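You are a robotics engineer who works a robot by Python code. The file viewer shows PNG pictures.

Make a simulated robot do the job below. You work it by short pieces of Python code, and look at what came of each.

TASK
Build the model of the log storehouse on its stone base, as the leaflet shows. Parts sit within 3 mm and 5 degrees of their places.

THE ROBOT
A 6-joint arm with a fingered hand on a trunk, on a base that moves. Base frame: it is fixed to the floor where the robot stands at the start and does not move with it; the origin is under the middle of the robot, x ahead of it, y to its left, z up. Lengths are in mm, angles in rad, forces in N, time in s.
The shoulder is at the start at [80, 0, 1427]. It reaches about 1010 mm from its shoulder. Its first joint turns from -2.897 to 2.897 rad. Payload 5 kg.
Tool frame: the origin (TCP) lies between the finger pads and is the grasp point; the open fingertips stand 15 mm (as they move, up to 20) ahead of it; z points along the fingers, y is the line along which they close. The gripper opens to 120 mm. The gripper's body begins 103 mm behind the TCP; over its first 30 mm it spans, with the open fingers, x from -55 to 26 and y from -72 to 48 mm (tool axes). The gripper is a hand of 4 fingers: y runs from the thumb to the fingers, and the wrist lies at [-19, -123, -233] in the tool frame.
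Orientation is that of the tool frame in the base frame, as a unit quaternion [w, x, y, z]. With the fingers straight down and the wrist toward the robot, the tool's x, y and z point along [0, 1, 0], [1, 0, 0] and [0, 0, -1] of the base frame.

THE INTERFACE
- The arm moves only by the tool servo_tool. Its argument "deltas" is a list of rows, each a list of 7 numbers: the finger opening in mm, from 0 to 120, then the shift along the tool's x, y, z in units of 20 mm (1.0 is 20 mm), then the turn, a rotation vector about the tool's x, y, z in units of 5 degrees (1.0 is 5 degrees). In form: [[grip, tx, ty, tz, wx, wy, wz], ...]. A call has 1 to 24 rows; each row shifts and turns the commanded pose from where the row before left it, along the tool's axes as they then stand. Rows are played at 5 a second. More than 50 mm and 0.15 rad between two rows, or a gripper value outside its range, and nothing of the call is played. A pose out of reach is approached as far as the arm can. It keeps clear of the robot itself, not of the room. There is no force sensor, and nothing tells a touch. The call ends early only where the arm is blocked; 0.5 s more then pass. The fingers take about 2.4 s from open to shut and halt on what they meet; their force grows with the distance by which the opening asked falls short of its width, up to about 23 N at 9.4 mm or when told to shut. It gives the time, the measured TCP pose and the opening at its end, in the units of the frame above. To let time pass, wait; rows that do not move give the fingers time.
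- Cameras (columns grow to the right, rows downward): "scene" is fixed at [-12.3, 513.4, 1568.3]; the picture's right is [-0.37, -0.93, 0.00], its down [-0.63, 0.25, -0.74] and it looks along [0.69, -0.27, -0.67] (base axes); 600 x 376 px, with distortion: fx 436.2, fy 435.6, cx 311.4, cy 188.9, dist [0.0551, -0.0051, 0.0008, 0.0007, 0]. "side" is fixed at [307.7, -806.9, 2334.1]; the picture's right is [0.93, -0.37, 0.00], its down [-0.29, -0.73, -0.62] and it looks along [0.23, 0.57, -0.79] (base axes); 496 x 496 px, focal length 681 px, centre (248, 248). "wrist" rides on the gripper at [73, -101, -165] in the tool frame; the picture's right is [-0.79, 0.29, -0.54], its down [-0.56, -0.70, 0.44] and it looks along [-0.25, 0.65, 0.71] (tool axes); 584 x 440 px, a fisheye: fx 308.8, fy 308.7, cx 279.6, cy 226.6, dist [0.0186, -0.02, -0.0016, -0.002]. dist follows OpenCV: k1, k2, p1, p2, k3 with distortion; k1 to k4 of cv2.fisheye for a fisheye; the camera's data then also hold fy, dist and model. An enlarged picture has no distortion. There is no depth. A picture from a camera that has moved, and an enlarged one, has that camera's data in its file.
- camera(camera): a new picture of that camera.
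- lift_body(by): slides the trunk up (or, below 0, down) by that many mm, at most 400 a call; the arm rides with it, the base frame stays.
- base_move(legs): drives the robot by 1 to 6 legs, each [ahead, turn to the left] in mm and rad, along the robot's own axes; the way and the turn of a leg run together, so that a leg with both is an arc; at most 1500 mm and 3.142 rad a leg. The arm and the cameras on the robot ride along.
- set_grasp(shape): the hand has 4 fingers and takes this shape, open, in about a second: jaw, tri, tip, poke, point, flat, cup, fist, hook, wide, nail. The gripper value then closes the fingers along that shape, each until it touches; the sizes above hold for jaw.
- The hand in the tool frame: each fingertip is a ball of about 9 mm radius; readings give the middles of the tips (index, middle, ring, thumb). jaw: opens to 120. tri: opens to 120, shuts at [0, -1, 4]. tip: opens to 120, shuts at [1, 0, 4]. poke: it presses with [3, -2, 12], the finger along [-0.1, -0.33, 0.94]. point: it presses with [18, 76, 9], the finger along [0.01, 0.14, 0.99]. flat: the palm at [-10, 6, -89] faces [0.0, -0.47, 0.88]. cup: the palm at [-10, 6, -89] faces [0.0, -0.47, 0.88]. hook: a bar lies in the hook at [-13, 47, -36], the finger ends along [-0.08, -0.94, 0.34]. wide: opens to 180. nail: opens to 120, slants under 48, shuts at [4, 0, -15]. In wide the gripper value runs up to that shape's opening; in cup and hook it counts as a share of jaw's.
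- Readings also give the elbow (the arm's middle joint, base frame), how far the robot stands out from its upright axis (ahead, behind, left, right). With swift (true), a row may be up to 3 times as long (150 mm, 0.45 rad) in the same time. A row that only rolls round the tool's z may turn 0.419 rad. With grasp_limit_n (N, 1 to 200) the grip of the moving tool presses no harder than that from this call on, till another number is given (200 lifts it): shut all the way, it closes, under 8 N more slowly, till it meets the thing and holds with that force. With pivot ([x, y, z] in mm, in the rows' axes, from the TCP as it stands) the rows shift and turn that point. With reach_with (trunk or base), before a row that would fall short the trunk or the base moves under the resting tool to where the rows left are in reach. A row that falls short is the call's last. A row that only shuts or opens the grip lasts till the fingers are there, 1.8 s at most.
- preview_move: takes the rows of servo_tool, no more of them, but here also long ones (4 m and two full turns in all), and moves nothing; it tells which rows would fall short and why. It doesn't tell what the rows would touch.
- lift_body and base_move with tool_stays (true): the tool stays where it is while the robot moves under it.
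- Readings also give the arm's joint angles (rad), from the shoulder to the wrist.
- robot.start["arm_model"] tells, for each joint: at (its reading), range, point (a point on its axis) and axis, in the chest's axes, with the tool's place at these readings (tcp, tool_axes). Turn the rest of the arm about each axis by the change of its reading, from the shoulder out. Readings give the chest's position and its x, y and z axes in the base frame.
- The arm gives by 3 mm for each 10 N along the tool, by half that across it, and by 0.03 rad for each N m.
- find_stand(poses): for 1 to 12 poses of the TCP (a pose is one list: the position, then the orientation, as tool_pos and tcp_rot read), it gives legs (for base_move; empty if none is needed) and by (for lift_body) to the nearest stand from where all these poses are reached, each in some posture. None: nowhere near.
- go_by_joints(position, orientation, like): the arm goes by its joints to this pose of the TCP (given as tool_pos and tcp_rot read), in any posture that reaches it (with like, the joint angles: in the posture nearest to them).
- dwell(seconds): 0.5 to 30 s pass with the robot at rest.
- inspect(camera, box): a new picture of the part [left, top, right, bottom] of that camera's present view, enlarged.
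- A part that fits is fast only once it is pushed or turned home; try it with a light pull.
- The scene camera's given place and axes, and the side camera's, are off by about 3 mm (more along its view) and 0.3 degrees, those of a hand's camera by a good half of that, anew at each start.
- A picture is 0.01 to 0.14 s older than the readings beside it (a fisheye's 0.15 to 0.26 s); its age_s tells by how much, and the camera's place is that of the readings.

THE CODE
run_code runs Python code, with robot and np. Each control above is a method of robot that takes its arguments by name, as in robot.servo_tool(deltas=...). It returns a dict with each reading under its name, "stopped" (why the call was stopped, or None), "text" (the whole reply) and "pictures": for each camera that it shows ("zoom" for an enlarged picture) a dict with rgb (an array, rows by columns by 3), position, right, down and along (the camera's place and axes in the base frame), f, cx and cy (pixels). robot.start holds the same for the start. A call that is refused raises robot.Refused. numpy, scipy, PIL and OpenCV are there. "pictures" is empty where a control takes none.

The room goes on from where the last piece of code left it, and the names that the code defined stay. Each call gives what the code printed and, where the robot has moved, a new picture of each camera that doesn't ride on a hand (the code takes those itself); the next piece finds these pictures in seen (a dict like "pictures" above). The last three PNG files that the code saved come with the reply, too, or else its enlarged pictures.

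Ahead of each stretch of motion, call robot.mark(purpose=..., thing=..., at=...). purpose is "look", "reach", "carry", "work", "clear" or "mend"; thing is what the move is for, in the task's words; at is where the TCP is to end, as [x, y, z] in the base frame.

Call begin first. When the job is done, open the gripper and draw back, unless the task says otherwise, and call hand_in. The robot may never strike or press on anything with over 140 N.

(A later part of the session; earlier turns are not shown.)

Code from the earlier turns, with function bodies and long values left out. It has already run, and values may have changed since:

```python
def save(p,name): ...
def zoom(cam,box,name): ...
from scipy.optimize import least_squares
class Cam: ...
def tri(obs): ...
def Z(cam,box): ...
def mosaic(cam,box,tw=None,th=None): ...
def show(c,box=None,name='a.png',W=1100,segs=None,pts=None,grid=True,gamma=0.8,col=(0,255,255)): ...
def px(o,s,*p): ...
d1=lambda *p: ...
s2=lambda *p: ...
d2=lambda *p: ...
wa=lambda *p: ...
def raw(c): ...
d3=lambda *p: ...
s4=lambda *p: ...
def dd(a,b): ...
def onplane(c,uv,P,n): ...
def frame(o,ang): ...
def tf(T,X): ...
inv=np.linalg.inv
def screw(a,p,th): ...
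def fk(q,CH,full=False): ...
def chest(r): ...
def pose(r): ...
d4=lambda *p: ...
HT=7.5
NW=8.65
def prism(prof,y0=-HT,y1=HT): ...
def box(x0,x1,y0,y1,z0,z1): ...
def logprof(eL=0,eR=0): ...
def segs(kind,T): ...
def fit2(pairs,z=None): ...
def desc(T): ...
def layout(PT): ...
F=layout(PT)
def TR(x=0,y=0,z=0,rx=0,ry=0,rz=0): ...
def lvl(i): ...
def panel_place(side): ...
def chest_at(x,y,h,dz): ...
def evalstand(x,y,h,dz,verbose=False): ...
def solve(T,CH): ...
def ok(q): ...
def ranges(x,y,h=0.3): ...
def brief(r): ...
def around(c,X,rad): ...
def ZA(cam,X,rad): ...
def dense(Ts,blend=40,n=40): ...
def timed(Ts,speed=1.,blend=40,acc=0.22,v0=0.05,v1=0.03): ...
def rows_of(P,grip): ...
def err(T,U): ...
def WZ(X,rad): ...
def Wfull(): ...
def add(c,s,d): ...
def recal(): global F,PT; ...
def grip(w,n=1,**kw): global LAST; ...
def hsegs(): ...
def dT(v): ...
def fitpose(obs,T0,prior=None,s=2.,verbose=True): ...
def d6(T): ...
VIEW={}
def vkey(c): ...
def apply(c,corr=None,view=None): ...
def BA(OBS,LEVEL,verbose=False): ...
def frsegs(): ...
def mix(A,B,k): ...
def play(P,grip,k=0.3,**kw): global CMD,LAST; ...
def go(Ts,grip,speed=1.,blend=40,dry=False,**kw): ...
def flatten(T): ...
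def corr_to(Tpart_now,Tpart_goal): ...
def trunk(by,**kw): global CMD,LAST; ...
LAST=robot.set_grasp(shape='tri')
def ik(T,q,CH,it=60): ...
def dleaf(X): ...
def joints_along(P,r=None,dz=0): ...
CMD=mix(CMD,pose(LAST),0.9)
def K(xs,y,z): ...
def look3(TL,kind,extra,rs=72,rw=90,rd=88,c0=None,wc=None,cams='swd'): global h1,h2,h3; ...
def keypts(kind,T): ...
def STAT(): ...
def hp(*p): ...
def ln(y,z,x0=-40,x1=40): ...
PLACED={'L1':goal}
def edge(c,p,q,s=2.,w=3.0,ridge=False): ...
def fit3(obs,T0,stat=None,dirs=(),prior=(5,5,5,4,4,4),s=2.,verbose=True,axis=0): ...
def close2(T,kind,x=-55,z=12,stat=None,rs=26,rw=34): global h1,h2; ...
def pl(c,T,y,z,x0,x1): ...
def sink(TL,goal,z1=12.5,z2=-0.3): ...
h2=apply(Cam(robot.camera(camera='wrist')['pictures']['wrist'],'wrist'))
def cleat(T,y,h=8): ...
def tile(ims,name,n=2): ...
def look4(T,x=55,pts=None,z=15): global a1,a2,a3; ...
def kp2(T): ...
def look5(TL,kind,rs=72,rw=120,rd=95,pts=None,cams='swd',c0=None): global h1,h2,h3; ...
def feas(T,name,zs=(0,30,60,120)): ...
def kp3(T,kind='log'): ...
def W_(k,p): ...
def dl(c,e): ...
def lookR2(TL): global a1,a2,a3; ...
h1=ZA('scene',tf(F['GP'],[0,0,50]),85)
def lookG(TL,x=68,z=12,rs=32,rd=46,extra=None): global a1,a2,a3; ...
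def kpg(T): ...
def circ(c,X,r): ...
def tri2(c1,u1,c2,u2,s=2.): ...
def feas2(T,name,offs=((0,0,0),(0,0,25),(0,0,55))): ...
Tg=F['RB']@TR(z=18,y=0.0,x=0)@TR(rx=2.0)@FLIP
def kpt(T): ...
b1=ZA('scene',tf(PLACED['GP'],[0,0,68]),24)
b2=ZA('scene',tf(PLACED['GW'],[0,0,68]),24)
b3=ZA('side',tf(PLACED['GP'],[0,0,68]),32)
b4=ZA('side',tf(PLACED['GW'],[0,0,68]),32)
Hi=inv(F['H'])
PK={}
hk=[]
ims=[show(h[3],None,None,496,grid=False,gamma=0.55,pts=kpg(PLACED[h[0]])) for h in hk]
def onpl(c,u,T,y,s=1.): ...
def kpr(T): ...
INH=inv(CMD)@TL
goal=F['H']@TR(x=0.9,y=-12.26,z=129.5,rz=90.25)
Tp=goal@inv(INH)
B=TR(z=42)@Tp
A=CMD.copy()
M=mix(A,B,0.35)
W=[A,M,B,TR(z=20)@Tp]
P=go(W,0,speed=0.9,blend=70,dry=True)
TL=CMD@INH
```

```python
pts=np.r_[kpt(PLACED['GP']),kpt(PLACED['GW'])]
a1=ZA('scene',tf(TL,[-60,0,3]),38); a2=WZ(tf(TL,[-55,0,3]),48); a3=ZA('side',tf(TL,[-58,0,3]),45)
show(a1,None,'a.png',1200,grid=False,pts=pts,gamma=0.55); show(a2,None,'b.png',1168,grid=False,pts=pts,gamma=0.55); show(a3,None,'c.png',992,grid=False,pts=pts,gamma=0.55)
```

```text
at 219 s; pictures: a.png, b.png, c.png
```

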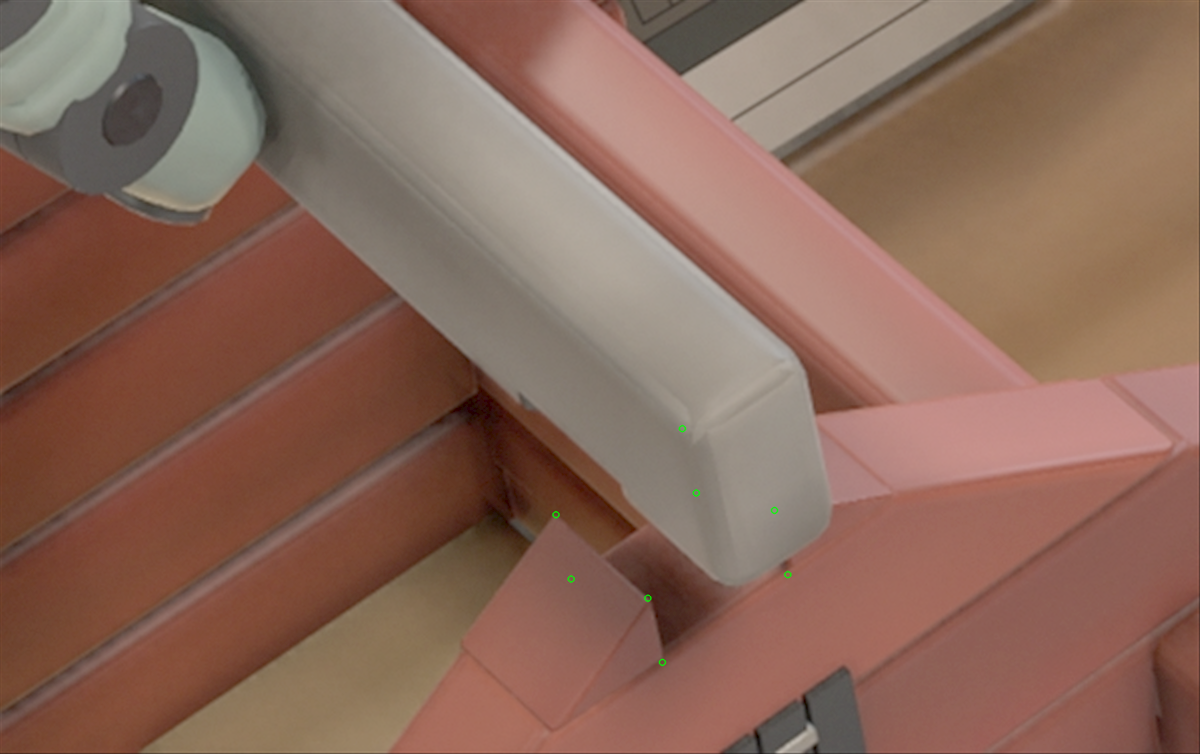

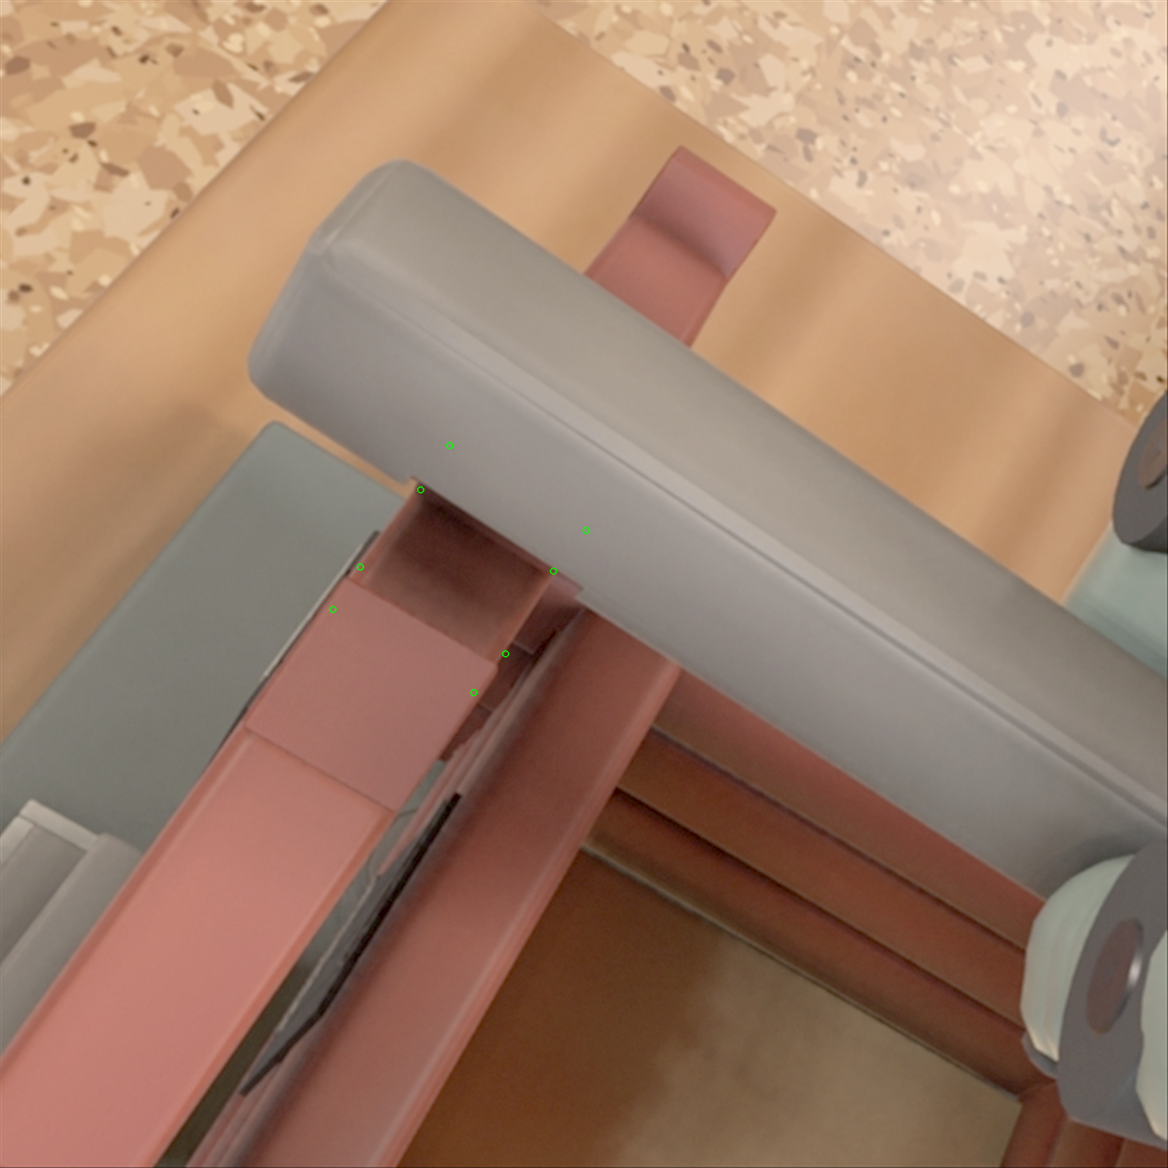

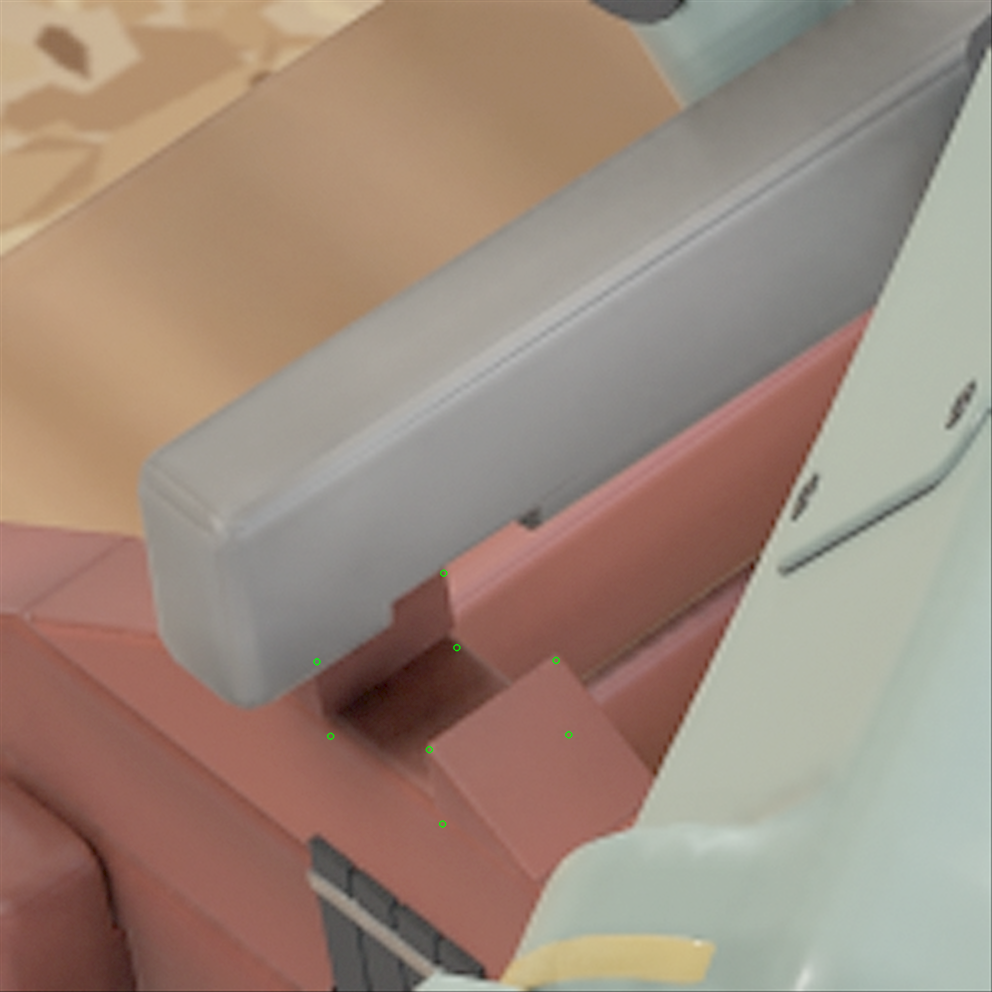

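```python
HK=95.2; HZ=29.7
def sil(c,p,q,w=4,n=3):
    e=edge(c,p,q,w=w); return [(c,e[1]+(e[2]-e[1])*t) for t in np.linspace(0,1,n)]
def raybox(o,d,lo,hi):
    t0=((lo+hi)/2-o)@d; a,b=t0-120,t0+120
    for _ in range(45):
        m1=a+(b-a)*0.382; m2=a+(b-a)*0.618
        f=lambda t:(lambda q:np.linalg.norm(np.maximum(q,0))+min(q.max(),0))(np.abs(o+t*d-(lo+hi)/2)-(hi-lo)/2)
        if f(m1)<f(m2): b=m2
        else: a=m1
    return f((a+b)/2)
def fitbox(S,obs,T0,stat,dims0,dsd,prior=(5,5,6,3,4,4)):
    wc=[c for c,_ in S+obs+stat if c.name=='wrist']; wc=list({id(c):c for c in wc}.values()); key=vkey(wc[0]) if wc else None
    def res(v):
        for c in wc: apply(c,view={key:v[6:12]})
        T=T0@dT(v[:6]); Ti=inv(T); L,Wd,z0,z1,r,zc=dims0+v[12:]*dsd; out=[]
        for c,u in S:
            d=Ti[:3,:3]@c.ray(np.array(u)/2)[0]; d/=np.linalg.norm(d)
            out.append(raybox(tf(Ti,c.C),d,np.array([-L+r,-Wd+r,z0+r]),np.array([L-r,Wd-r,z1-r]))-r)
        for TT,OO in ((T,obs),(np.eye(4),stat)):
          for c,LL in OO:
            for p,u in LL:
                p=np.array(p,float)
                if TT is T: p=np.array([p[0],p[1]*Wd,zc])
                X=tf(TT,p); out+=list((c.proj(X)[0]-np.array(u)/2)*((X-c.C)@c.R[2])/c.f)
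        return np.r_[np.array(out)/0.3,v[:6]/np.array(prior),v[6:12]/np.array([1.5,1.5,1.5,.3,.3,.3]),v[12:]]
    so=least_squares(res,np.zeros(18),loss='soft_l1',f_scale=2,diff_step=None,x_scale=1.0,jac='3-point')
    r=res(so.x)[:-18]*0.3
    if wc: VIEW[key]=so.x[6:12].copy()
    print('sil',r[:len(S)].round(1),'\npts',np.linalg.norm(r[len(S):].reshape(-1,2),axis=1).round(1),'\nsd',np.sqrt(np.diag(np.linalg.inv(so.jac.T@so.jac)))[:6],'dims',dims0+so.x[12:]*dsd,'view',so.x[6:12])
    return T0@dT(so.x[:6]),dims0+so.x[12:]*dsd
S=sum([sil(a1,(410,12),(770,332)),sil(a1,(265,170),(505,388)),sil(a1,(809,400),(829,495),n=2),sil(a1,(755,579),(810,543),n=1),sil(a1,(635,505),(710,573),n=1),
 sil(a2,(445,180),(1150,660)),sil(a2,(595,605),(1025,887)),sil(a2,(290,411),(400,478),n=1),sil(a2,(370,177),(320,227),n=1),sil(a2,(300,260),(256,347),n=2),
 sil(a3,(175,446),(830,18)),sil(a3,(555,513),(865,315)),sil(a3,(142,500),(157,625),n=2),sil(a3,(175,664),(225,699),n=1),sil(a3,(275,697),(380,631),n=1),sil(h1,(495,199),(590,281),w=3,n=2)],[])
obs=[(a1,[([-67.5+NW,1,0],(518,393)),([-67.5-NW,1,0],(621,484))]),(a3,[([-67.5-NW,-1,0],(392,603)),([-67.5+NW,-1,0],(540,508))]),(a2,[([-67.5-NW,-1,0],(413,477)),([-67.5+NW,-1,0],(582,588))])]
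stat=[(a2,[(W_('GW',[7.85,-7.7,76.3]),(349,577)),(W_('GW',[7.85,7.7,76.3]),(498,662)),(W_('GW',[-HK,-HT,HZ]),(681,147)),(W_('GW',[-HK,HT,HZ]),(776,211))]),
 (h2,[(W_('GW',[HK,-HT,HZ]),(125,825)),(W_('GW',[HK,HT,HZ]),(194,852)),(W_('GP',[HK,-HT,HZ]),(654,1045)),(W_('GP',[HK,HT,HZ]),(708,1066))])]
TL1,DM=fitbox(S,obs,TL,stat,np.array([92.5,6.5,-2.7,22,2.5,0.5]),np.array([0.7,0.3,0.01,1.5,0.8,1.0]))
D=inv(goal)@TL1; print(d6(D),'front',tf(D,[-67.5,0,-2.7]),'rear',tf(D,[67.5,0,-2.7]))
```

```text
edge scene offs [ 1.56 -2.  ] mad 0.03
  edge scene offs [ 0.89 -0.05] mad 0.03
  edge scene offs [-0.97 -0.2 ] mad 0.03
  edge scene offs [ 0.77 -0.75] mad 0.04
  edge scene offs [1.19 0.12] mad 0.01
  edge wrist offs [-0.14  2.98] mad 0.04
  edge wrist offs [ 2.7  -1.69] mad 0.02
  edge wrist offs [0.86 1.47] mad 0.03
  edge wrist offs [ 2.65 -1.45] mad 0.03
  edge wrist offs [1.14 1.61] mad 0.02
  edge side offs [-3.72  1.99] mad 0.07
  edge side offs [ 1.2  -2.48] mad 0.05
  edge side offs [ 1.48 -1.42] mad 0.16
  edge side offs [-1.17  2.24] mad 0.04
  edge side offs [ 1.58 -1.38] mad 0.04
  edge scene offs [-0.92  0.58] mad 0.08
sil [ 0.  -0.  -0.   0.1  0.1  0.1  0.2  0.2  0.5  0.1  0.1 -0.  -0.1  0.1  0.2  0.2 -0.   0.1 -0.   0.1 -0.  -0.  -0.  -0.2 -0.2 -0.3 -0.3 -0.2 -0.2 -0.1  0.1
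 -0. ] 
pts [0.4 0.1 0.5 0.2 0.1 0.2 0.2 0.3 0.2 0.2 0.2 0.2 0.5 0.9] 
sd [0.2  0.17 0.39 0.58 0.22 0.12] dims [93.01  6.74 -2.7  22.01  2.25  1.03] view [-0.05  0.96  0.58 -0.19  0.25  0.05]
xyz [ 1.16 -0.18 22.62] rxyz [ 0.22  1.59 -0.93] front [-66.38   0.92  21.79] rear [68.55 -1.27 18.05]
at 219 s; pictures: none, as the robot has not moved
```

```python
goal=TR(z=-0.5)@goal; TL=TL1
P=[CMD]+[corr_to(TL,TR(z=z)@goal) for z in (20.5,17,13,9.5,7,6)]
play(P,0,k=0.0)
TL=TR(z=6)@goal
def lookRB(TL):
    global a1,a2,a3,h2
    pts=np.r_[kpt(PLACED['GP']),kpt(PLACED['GW']),tf(TL,[[s*67.5+d,y,1.03] for s in(-1,1) for d in(-NW,NW) for y in(-6.74,6.74)])]
    a1=ZA('scene',tf(TL,[-60,0,3]),38); a2=WZ(tf(TL,[-55,0,3]),48); a3=ZA('side',tf(TL,[-58,0,3]),45); h2=WZ(tf(pose(LAST),[15,0,15]),110)
    show(a1,None,'a.png',1200,grid=False,pts=pts,gamma=0.55); show(a2,None,'b.png',1168,grid=False,pts=pts,gamma=0.55); show(a3,None,'c.png',992,grid=False,pts=pts,gamma=0.55)
lookRB(TL)
```

```text
t 220.3 stop None pos [589.4, 509.2, 956.5] w 10.0 q [-0.846, 0.414, 0.0, 1.449, 0.606, -1.546, -1.1] trunk [-762.0, 78.0] base [220.5, 3.2, -0.006]
  tips [[11.5, 12.9, 3.7], [-11.5, 13.1, 5.3], [-32.2, -4.9, -78.2], [0.2, -15.1, 3.3]]
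  off aim: dp [-0.58  0.81  0.44] drot(deg) [-0.21  0.04  0.  ]
at 220 s; pictures: scene, side, a.png, b.png, c.png
```

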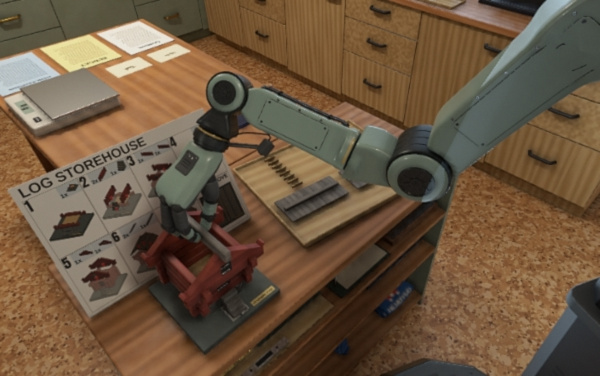

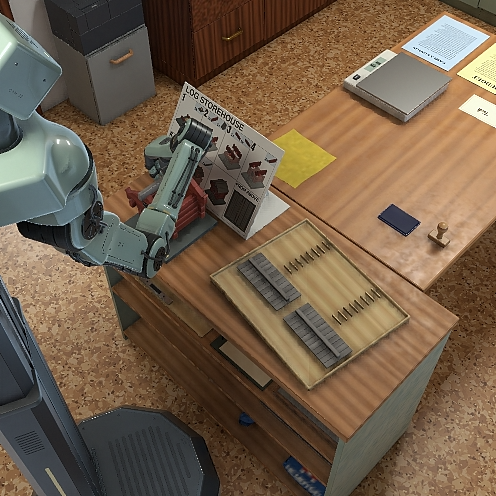

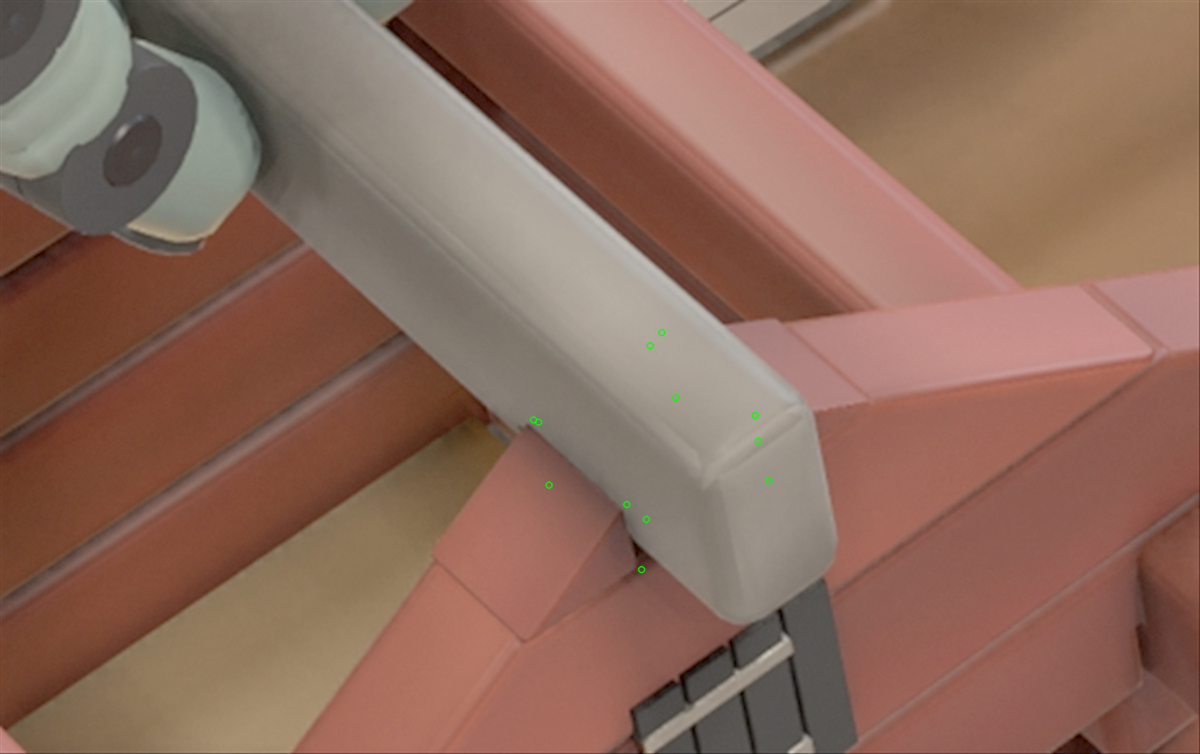

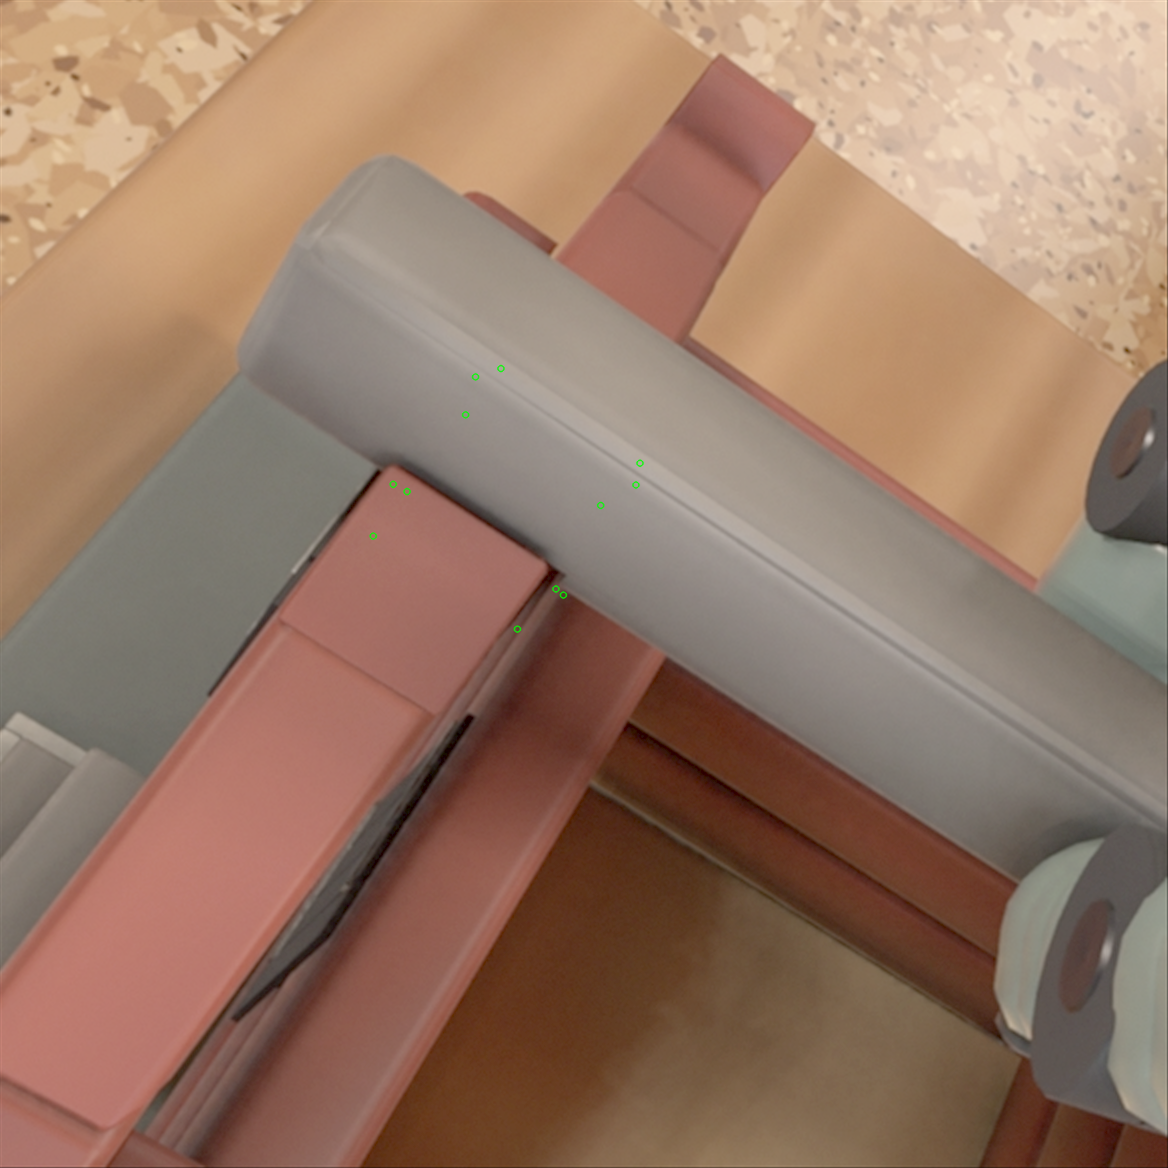

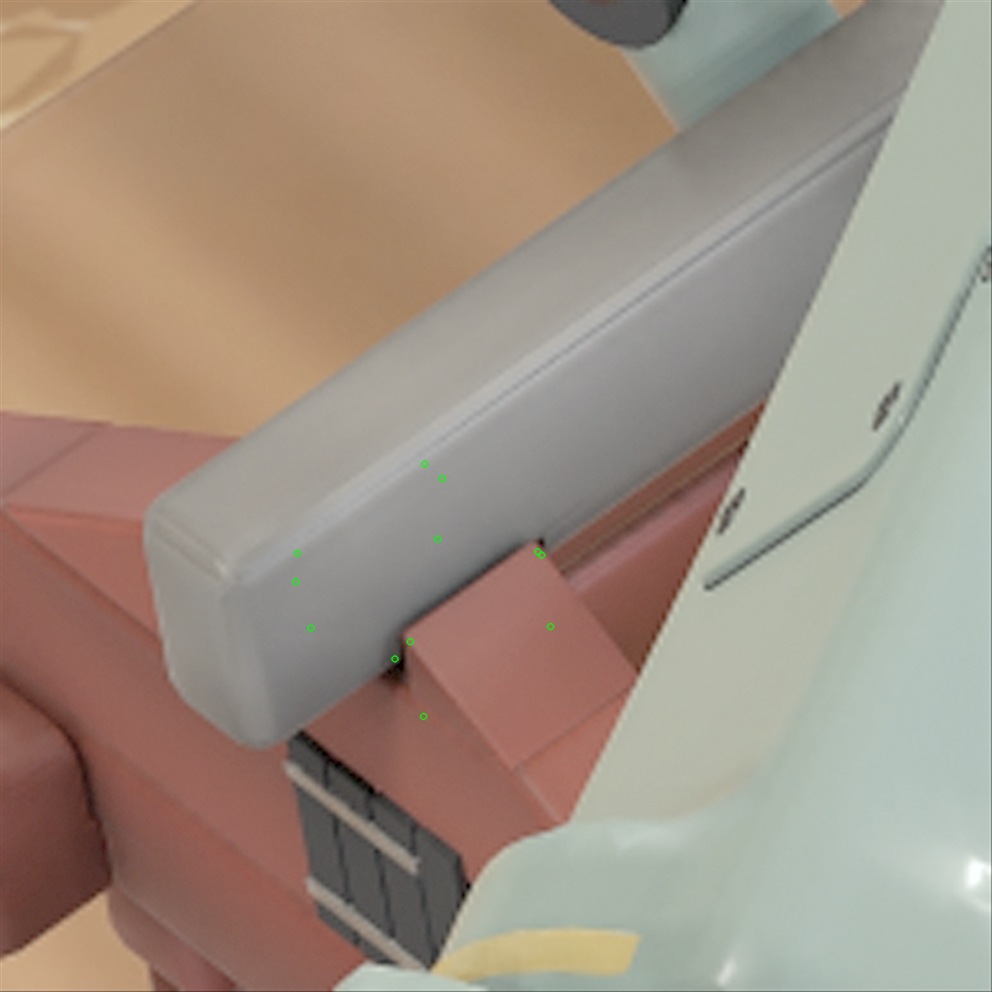

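```python
PLACED['GW']=PLACED['GW']@TR(x=-0.65)
S=sum([sil(a1,(385,28),(780,379)),sil(a1,(260,200),(505,421)),sil(a1,(816,430),(835,535),n=2),sil(a1,(755,620),(815,580),n=1),sil(a1,(655,562),(715,611),n=1),
 sil(a2,(425,171),(1020,572)),sil(a2,(580,595),(1000,872)),sil(a2,(262,390),(375,459),n=1),sil(a2,(355,173),(308,222),n=1),sil(a2,(288,252),(245,336),n=2),
 sil(a3,(175,488),(830,22)),sil(a3,(560,532),(755,408)),sil(a3,(146,550),(165,670),n=2),sil(a3,(185,704),(240,742),n=1),sil(a3,(295,734),(380,674),n=1)],[])
obs=[(a1,[([-67.5+NW,1,0],(517,426))]),(a3,[([-67.5+NW,-1,0],(542,540))]),(a2,[([-67.5+NW,-1,0],(566,575))])]
stat=[(a2,[(W_('GW',[7.85,-7.7,76.3]),(394,465)),(W_('GW',[7.85,7.7,76.3]),(549,567)),(W_('GW',[-HK,-HT,HZ]),(720,54)),(W_('GW',[-HK,HT,HZ]),(815,126))])]
TL1,_=fitbox(S,obs,TL,stat,DM,np.array([0.1,0.05,0.01,0.1,0.1,0.1]))
D=inv(goal)@TL1; print(d6(D),'front',tf(D,[-67.5,0,0]),'rear',tf(D,[67.5,0,0]))
```

```text
edge scene offs [ 0.06 -1.42] mad 0.04
  edge scene offs [0.3  0.47] mad 0.03
  edge scene offs [-0.16 -0.77] mad 0.01
  edge scene offs [ 1.21 -0.77] mad 0.04
  edge scene offs [-1.11  2.04] mad 0.01
  edge wrist offs [ 0.14 -3.41] mad 1.27
  edge wrist offs [ 2.03 -1.96] mad 0.02
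  edge wrist offs [0.25 2.27] mad 0.06
  edge wrist offs [ 2.   -0.75] mad 0.04
  edge wrist offs [0.44 1.5 ] mad 0.02
  edge side offs [-1.64  3.47] mad 0.06
  edge side offs [ 5.45 -5.36] mad 0.11
  edge side offs [ 0.81 -1.84] mad 0.12
  edge side offs [-0.78  2.  ] mad 0.02
  edge side offs [-0.13 -0.23] mad 0.08
sil [ 0.1  0.  -0.1 -0.   0.   0.1  0.1  0.1  0.3  0.1 -0.5  0.2  1.   0.2  0.2  0.2  0.  -0.  -0.  -0.   0.1 -0.  -0.1 -0.2 -0.1 -0.1 -0.3 -0.2 -0.3 -0.2] 
pts [0.2 0.1 0.4 0.2 0.2 0.2 0.3] 
sd [0.16 0.2  0.33 0.58 0.31 0.18] dims [92.96  6.75 -2.7  22.03  2.25  1.02] view [ 1.66  1.03 -1.66 -0.05  0.02  0.05]
xyz [1.42 1.51 5.81] rxyz [-0.07 -0.14  0.11] front [-66.08   1.39   5.64] rear [68.92  1.63  5.98]
at 220 s; pictures: none, as the robot has not moved
```

```python
goal=goal@TR(y=0.3); TL=TL1
P=[CMD]+[corr_to(TL,TR(z=z)@goal) for z in (5.8,5.3,3.5,1.5,0,-0.5)]
play(P,0,k=0.0)
TL=goal
lookRB(TL)
```

```text
t 221.6 stop None pos [589.4, 507.4, 954.0] w 10.0 q [-0.846, 0.407, 0.0, 1.447, 0.606, -1.538, -1.105] trunk [-762.0, 78.0] base [220.5, 3.2, -0.006]
  tips [[12.1, 12.9, 5.6], [-11.5, 13.1, 5.3], [-32.2, -4.9, -78.2], [-0.7, -15.0, 3.0]]
  off aim: dp [0.19 0.69 4.24] drot(deg) [ 0.03 -0.17 -0.01]
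at 222 s; pictures: scene, side, a.png, b.png, c.png
```

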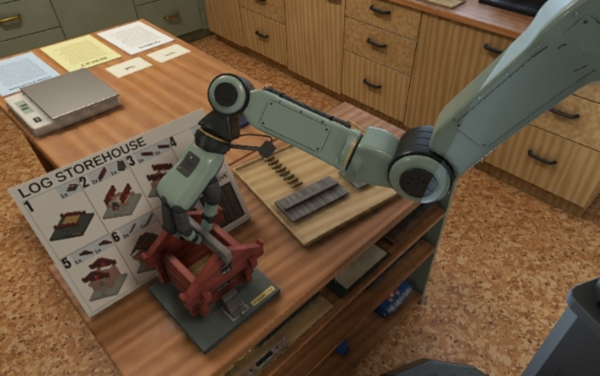

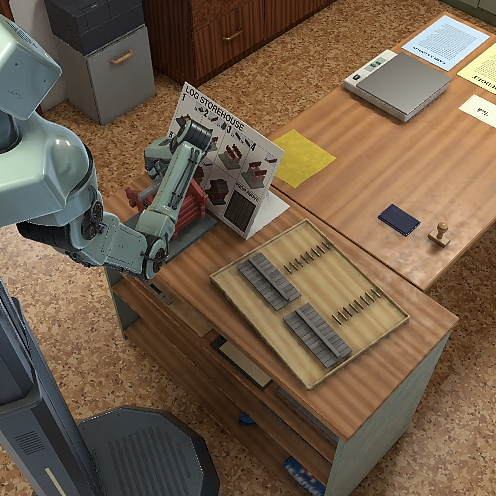

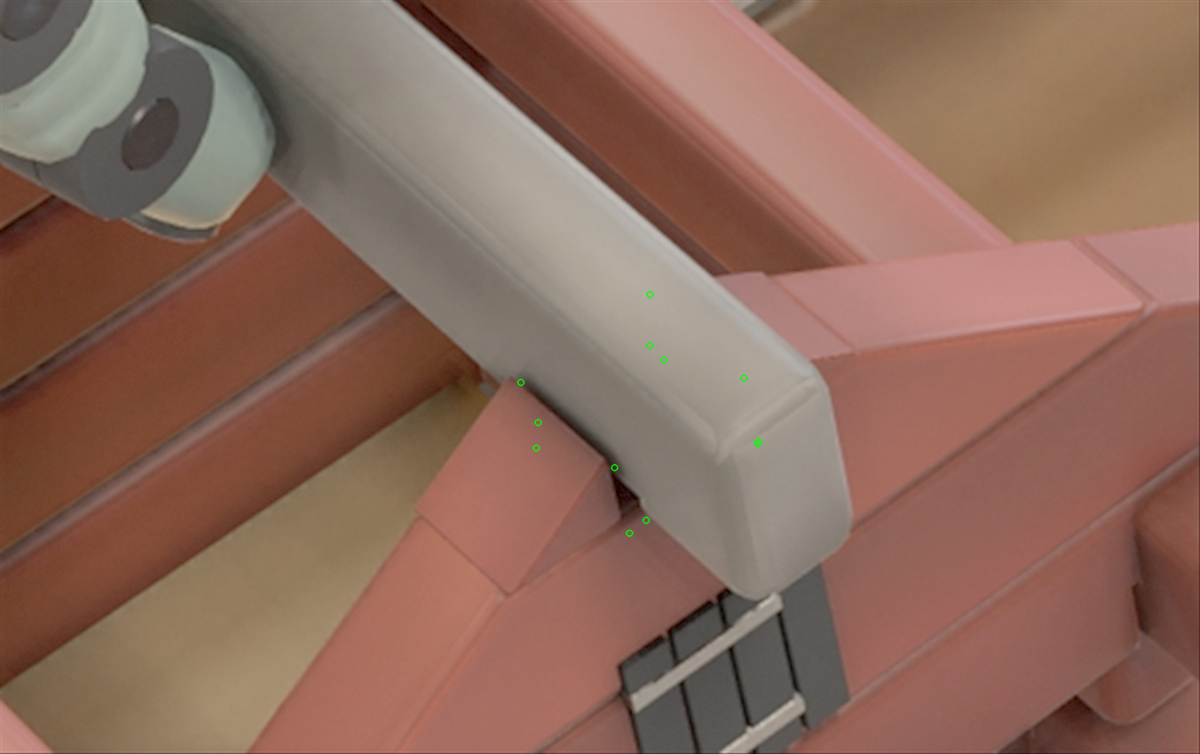

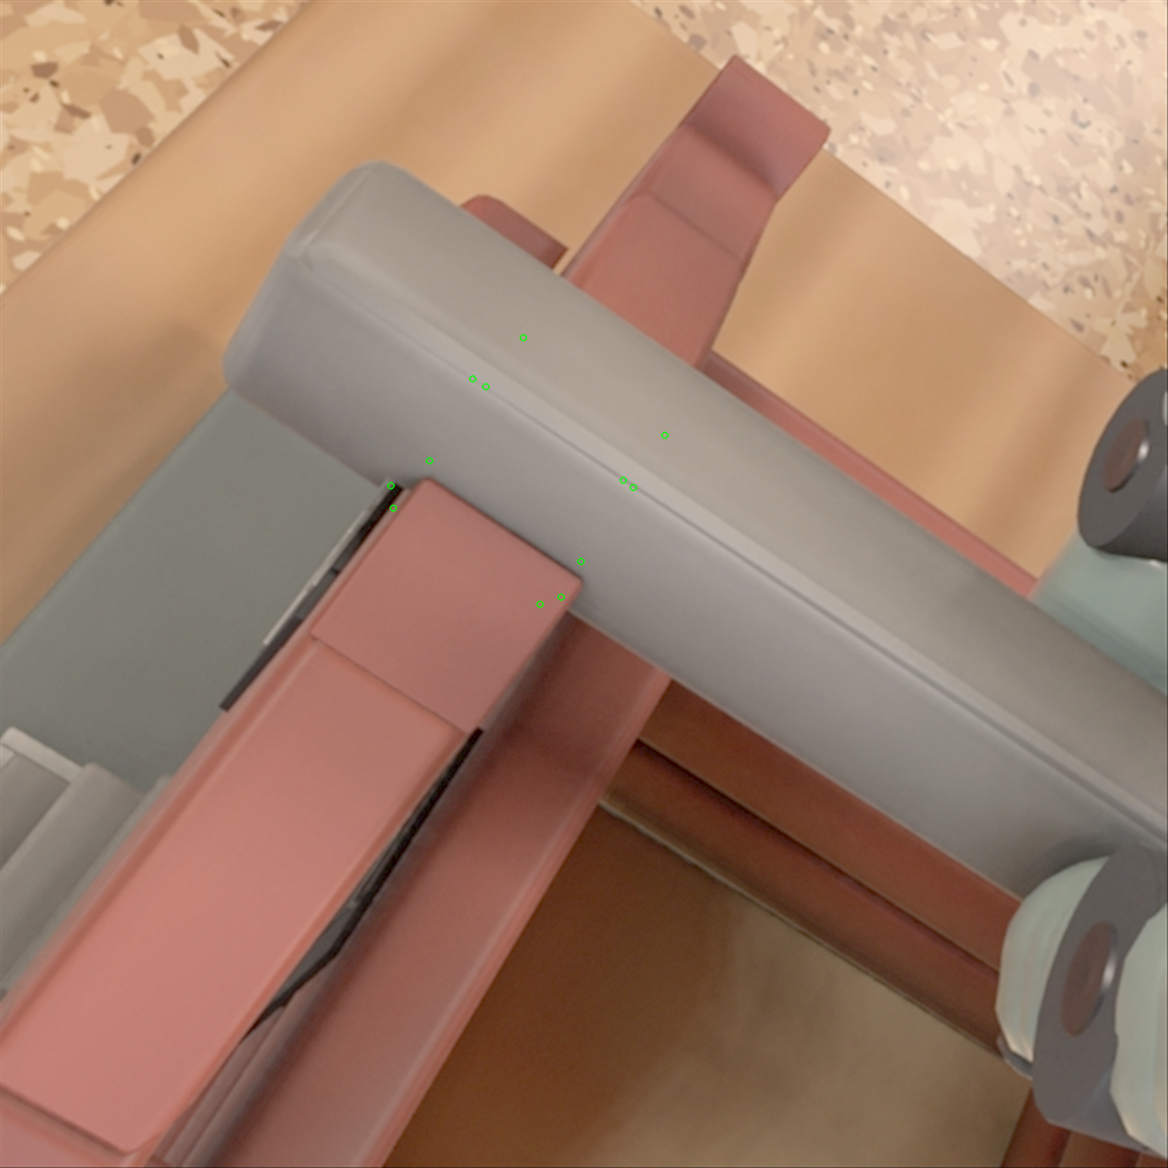

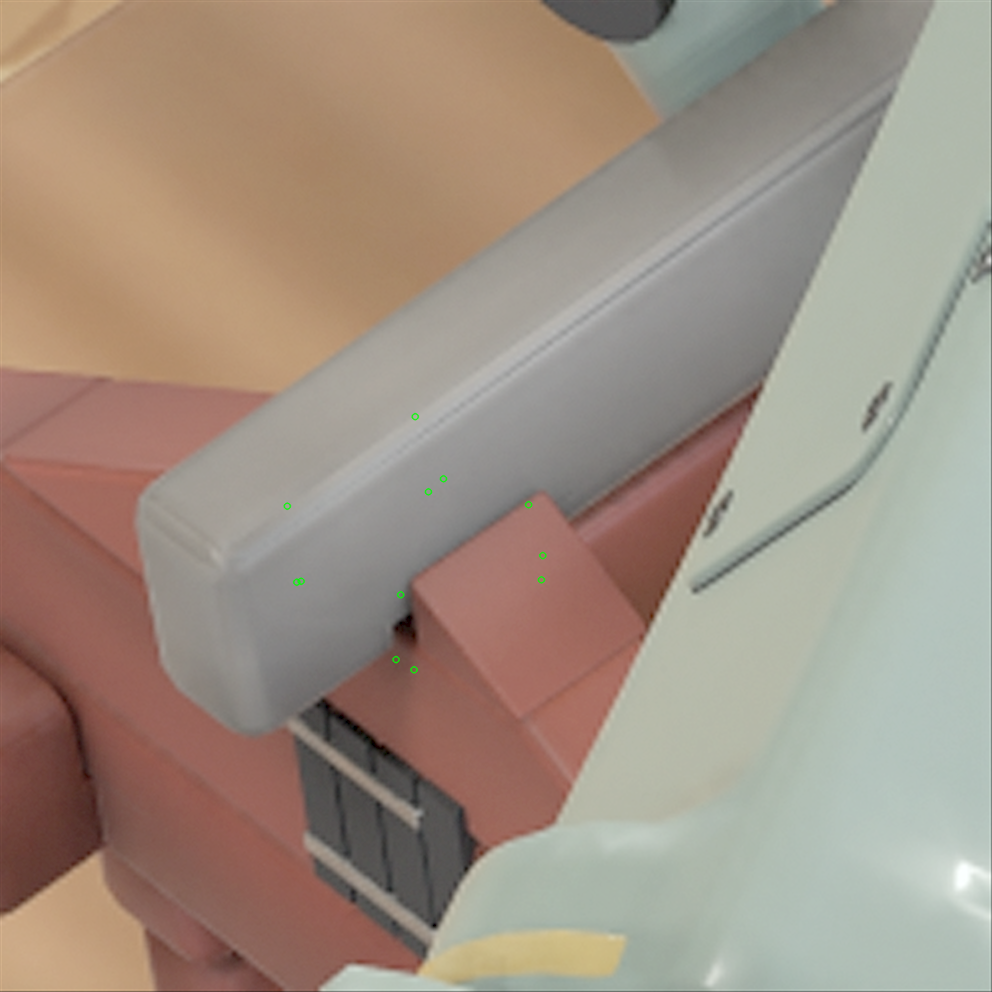

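```python
TGW=fit3([(a1,[([-7.85,7.7,76.3],(511,378)),([-7.85,-7.7,76.3],(604,461)),([-20.8,-7.7,67.6],(508,592)),([-20.8,7.7,67.6],(416,510))]),(a3,[([7.85,7.7,76.3],(541,492)),([7.85,-7.7,76.3],(414,582)),([20.8,-7.7,67.6],(522,718))])],PLACED['GW'],prior=(1,1,.3,1.5,.3,.5))
print('GW',d6(inv(PLACED['GW'])@TGW),'peak',tf(Hi@TGW,[0,0,68.3]))
S=sum([sil(a1,(410,12),(795,348)),sil(a1,(280,182),(485,367)),sil(a1,(831,405),(850,515),n=2),sil(a1,(770,595),(830,556),n=1),sil(a1,(660,529),(730,586),n=1),
 sil(a2,(415,177),(455,202),n=1),sil(a2,(580,288),(1020,583),w=3),sil(a2,(585,621),(1005,889)),sil(a2,(250,403),(375,479),n=1),sil(a2,(345,180),(300,228),n=1),sil(a2,(278,264),(230,351),n=2),
 sil(a3,(165,474),(815,14)),sil(a3,(585,507),(750,391)),sil(a3,(139,535),(159,655),n=2),sil(a3,(180,692),(230,728),n=1),sil(a3,(290,723),(380,660),n=1)],[])
obs=[(a1,[([-67.5-NW,1,0],(641,498))]),(a3,[([-67.5-NW,-1,0],(392,626))])]
stat=[(a2,[(tf(TGW,[7.85,-7.7,76.3]),(426,478)),(tf(TGW,[7.85,7.7,76.3]),(582,580)),(tf(TGW,[-HK,-HT,HZ]),(737,56)),(tf(TGW,[-HK,HT,HZ]),(831,129))])]
TL1,_=fitbox(S,obs,TR(z=4)@goal,stat,DM,np.array([0.1,0.05,0.01,0.1,0.1,0.1]))
D=inv(goal)@TL1; print(d6(D),'front',tf(D,[-67.5,0,0]),'rear',tf(D,[67.5,0,0]))
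print('house: front notch',tf(Hi@TL1,[-67.5,0,-2.7]),'rear notch',tf(Hi@TL1,[67.5,0,-2.7]))
show(h2,None,'b.png',1168,grid=False,gamma=0.55,pts=np.r_[kpg(PLACED['GP']),kpg(TGW)])
b1=ZA('scene',tf(PLACED['GP'],[-55,0,40]),36); show(b1,None,'a.png',1200,grid=False,gamma=0.55,pts=np.r_[kpg(PLACED['GP']),tf(PLACED['GP'],[[-84,-HT,26],[-20.8,-7.7,67.6]])])
b2=ZA('scene',tf(PLACED['GW'],[-70,0,25]),36); show(b2,None,'c.png',1200,grid=False,gamma=0.55,pts=np.r_[kpg(PLACED['GW']),tf(PLACED['GW'],[[-84,-HT,26],[-20.8,-7.7,67.6]])])
```

```text
res [0.51 0.18 0.33 0.3  0.21 0.21 0.63] 
 sd [0.4  0.77 0.2  0.61 0.28 0.4 ] view [0. 0. 0. 0. 0. 0.]
GW xyz [0.07 0.08 0.17] rxyz [-1.11 -0.14  0.54] peak [  0.44 -78.2  130.16]
  edge scene offs [ 1.47 -0.95] mad 0.06
  edge scene offs [ 1.56 -0.68] mad 0.04
  edge scene offs [-0.26 -1.36] mad 0.03
  edge scene offs [ 1.35 -1.73] mad 0.02
  edge scene offs [-1.26  2.2 ] mad 0.03
  edge wrist offs [0.   0.77] mad 0.01
  edge wrist offs [0.57 3.16] mad 0.12
  edge wrist offs [0.4  0.95] mad 0.04
  edge wrist offs [-0.5   3.06] mad 0.07
  edge wrist offs [ 2.86 -0.75] mad 0.02
  edge wrist offs [2.43 0.42] mad 0.03
  edge side offs [-0.45  0.39] mad 0.06
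  edge side offs [ 0.8  -0.41] mad 0.05
  edge side offs [ 1.11 -1.51] mad 0.12
  edge side offs [-0.41  1.41] mad 0.02
  edge side offs [-1.16 -0.52] mad 0.07
sil [ 0.1 -0.  -0.1 -0.   0.   0.1  0.1  0.1  0.4  0.1 -0.2 -0.1 -0.   0.1  0.2  0.1  0.  -0.1  0.  -0.1  0.   0.1  0.1 -0.  -0.1 -0.1  0.  -0.2 -0.1 -0.2 -0.2] 
pts [0.3 0.4 0.1 0.2 0.1 0.2] 
sd [0.17 0.2  0.33 0.56 0.31 0.17] dims [93.    6.73 -2.7  22.01  2.25  1.04] view [-0.13  1.87  0.38 -0.38  0.11  0.38]
xyz [0.13 0.65 3.67] rxyz [ 0.03 -0.05  0.45] front [-67.36   0.12   3.61] rear [67.63  1.17  3.73]
house: front notch [  0.77 -79.62 129.91] rear notch [ -0.87  55.37 130.03]
at 222 s; pictures: b.png, a.png, c.png
```

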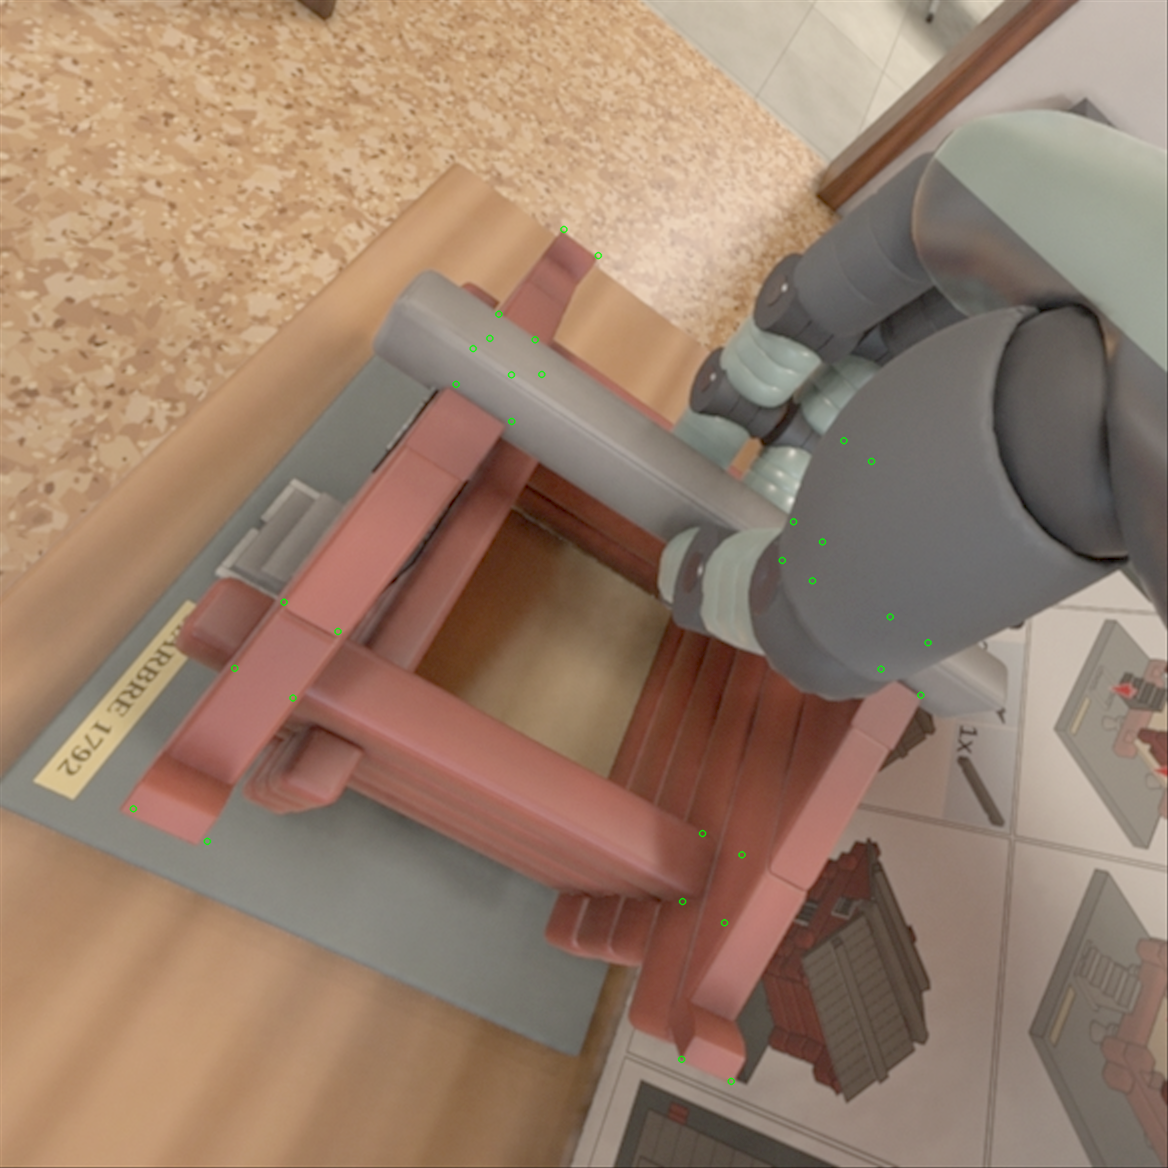

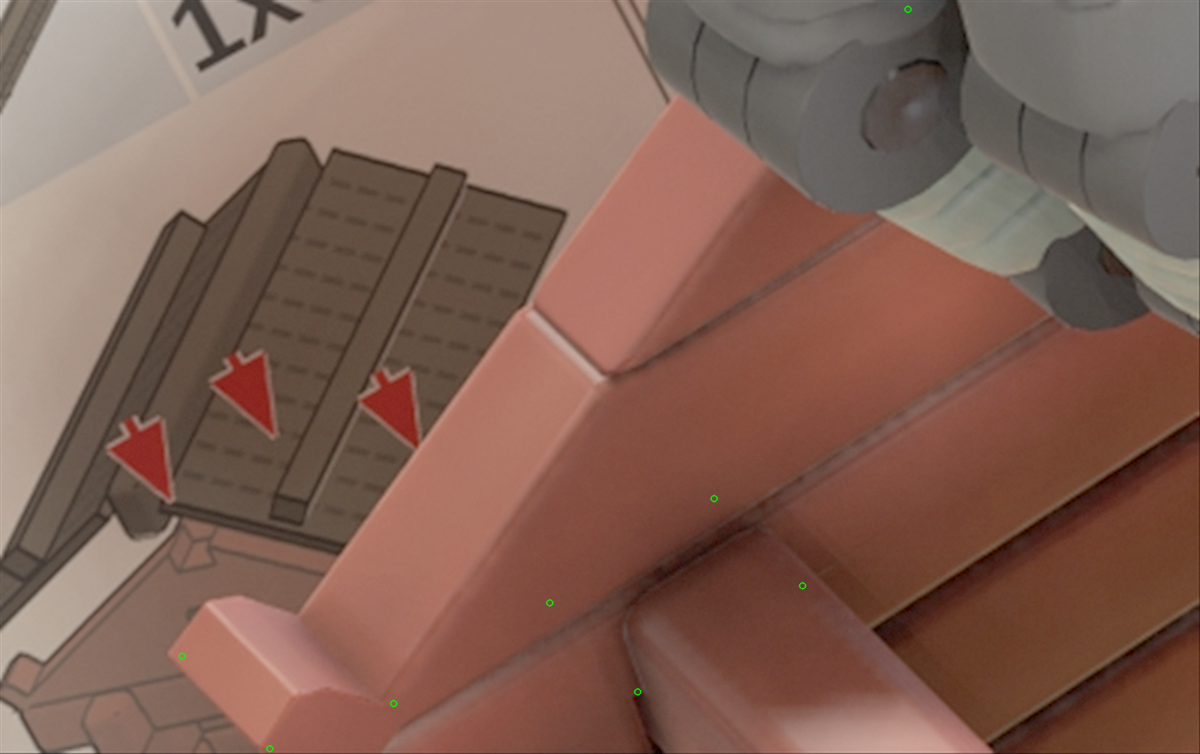

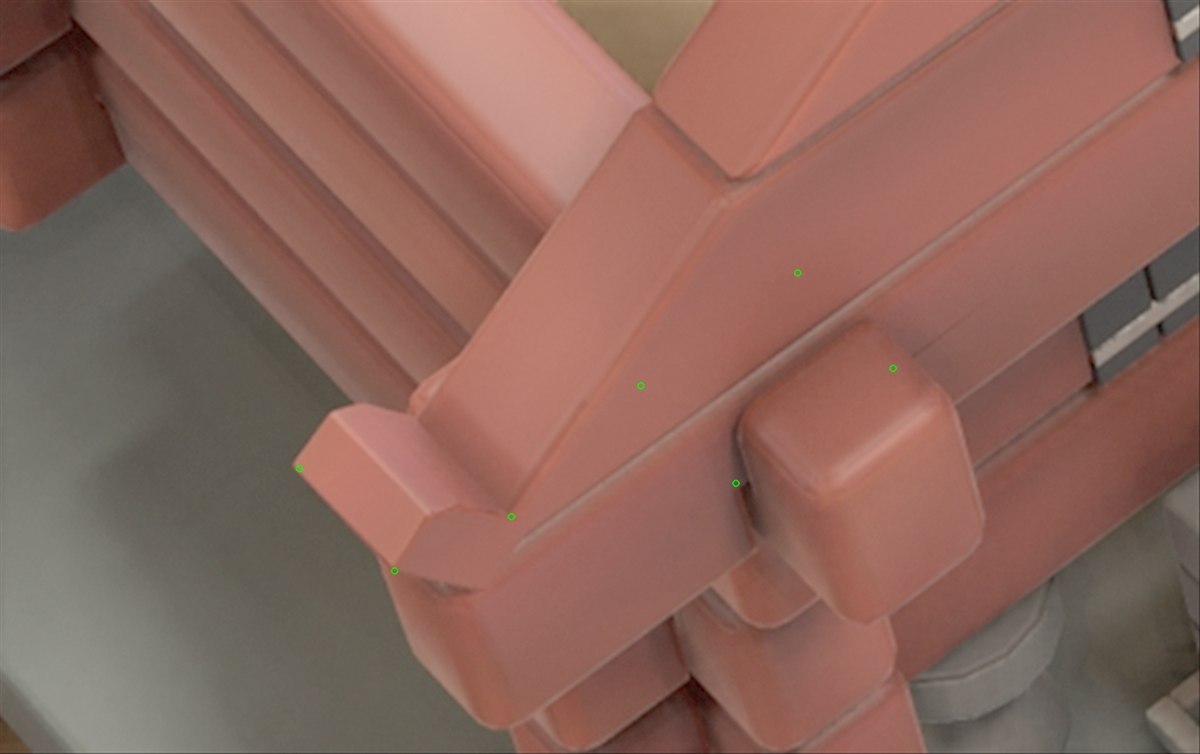

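```python
robot.mark(purpose='mend',thing='ridge beam',at=[float(v) for v in (TR(z=6.5)@CMD)[:3,3]])
C0=CMD.copy()
sh=goal@TR(y=-0.3,rz=-0.3)@inv(goal)
P=[CMD,TR(z=3)@C0,TR(z=5.5)@C0,TR(z=6.5)@sh@C0]
play(P,0,k=0.0)
TL=TR(z=6)@goal
lookRB(TL)
```

```text
t 222.5 stop None pos [589.8, 507.8, 955.5] w 10.0 q [-0.846, 0.408, 0.0, 1.454, 0.606, -1.548, -1.098] trunk [-762.0, 78.0] base [220.5, 3.2, -0.006]
  tips [[12.1, 12.9, 5.6], [-11.5, 13.1, 5.3], [-32.2, -4.9, -78.2], [0.0, -16.8, 2.3]]
  off aim: dp [ 0.47  1.35 -0.76] drot(deg) [-0.1  -0.08  0.18]
at 223 s; pictures: scene, side, a.png, b.png, c.png
```

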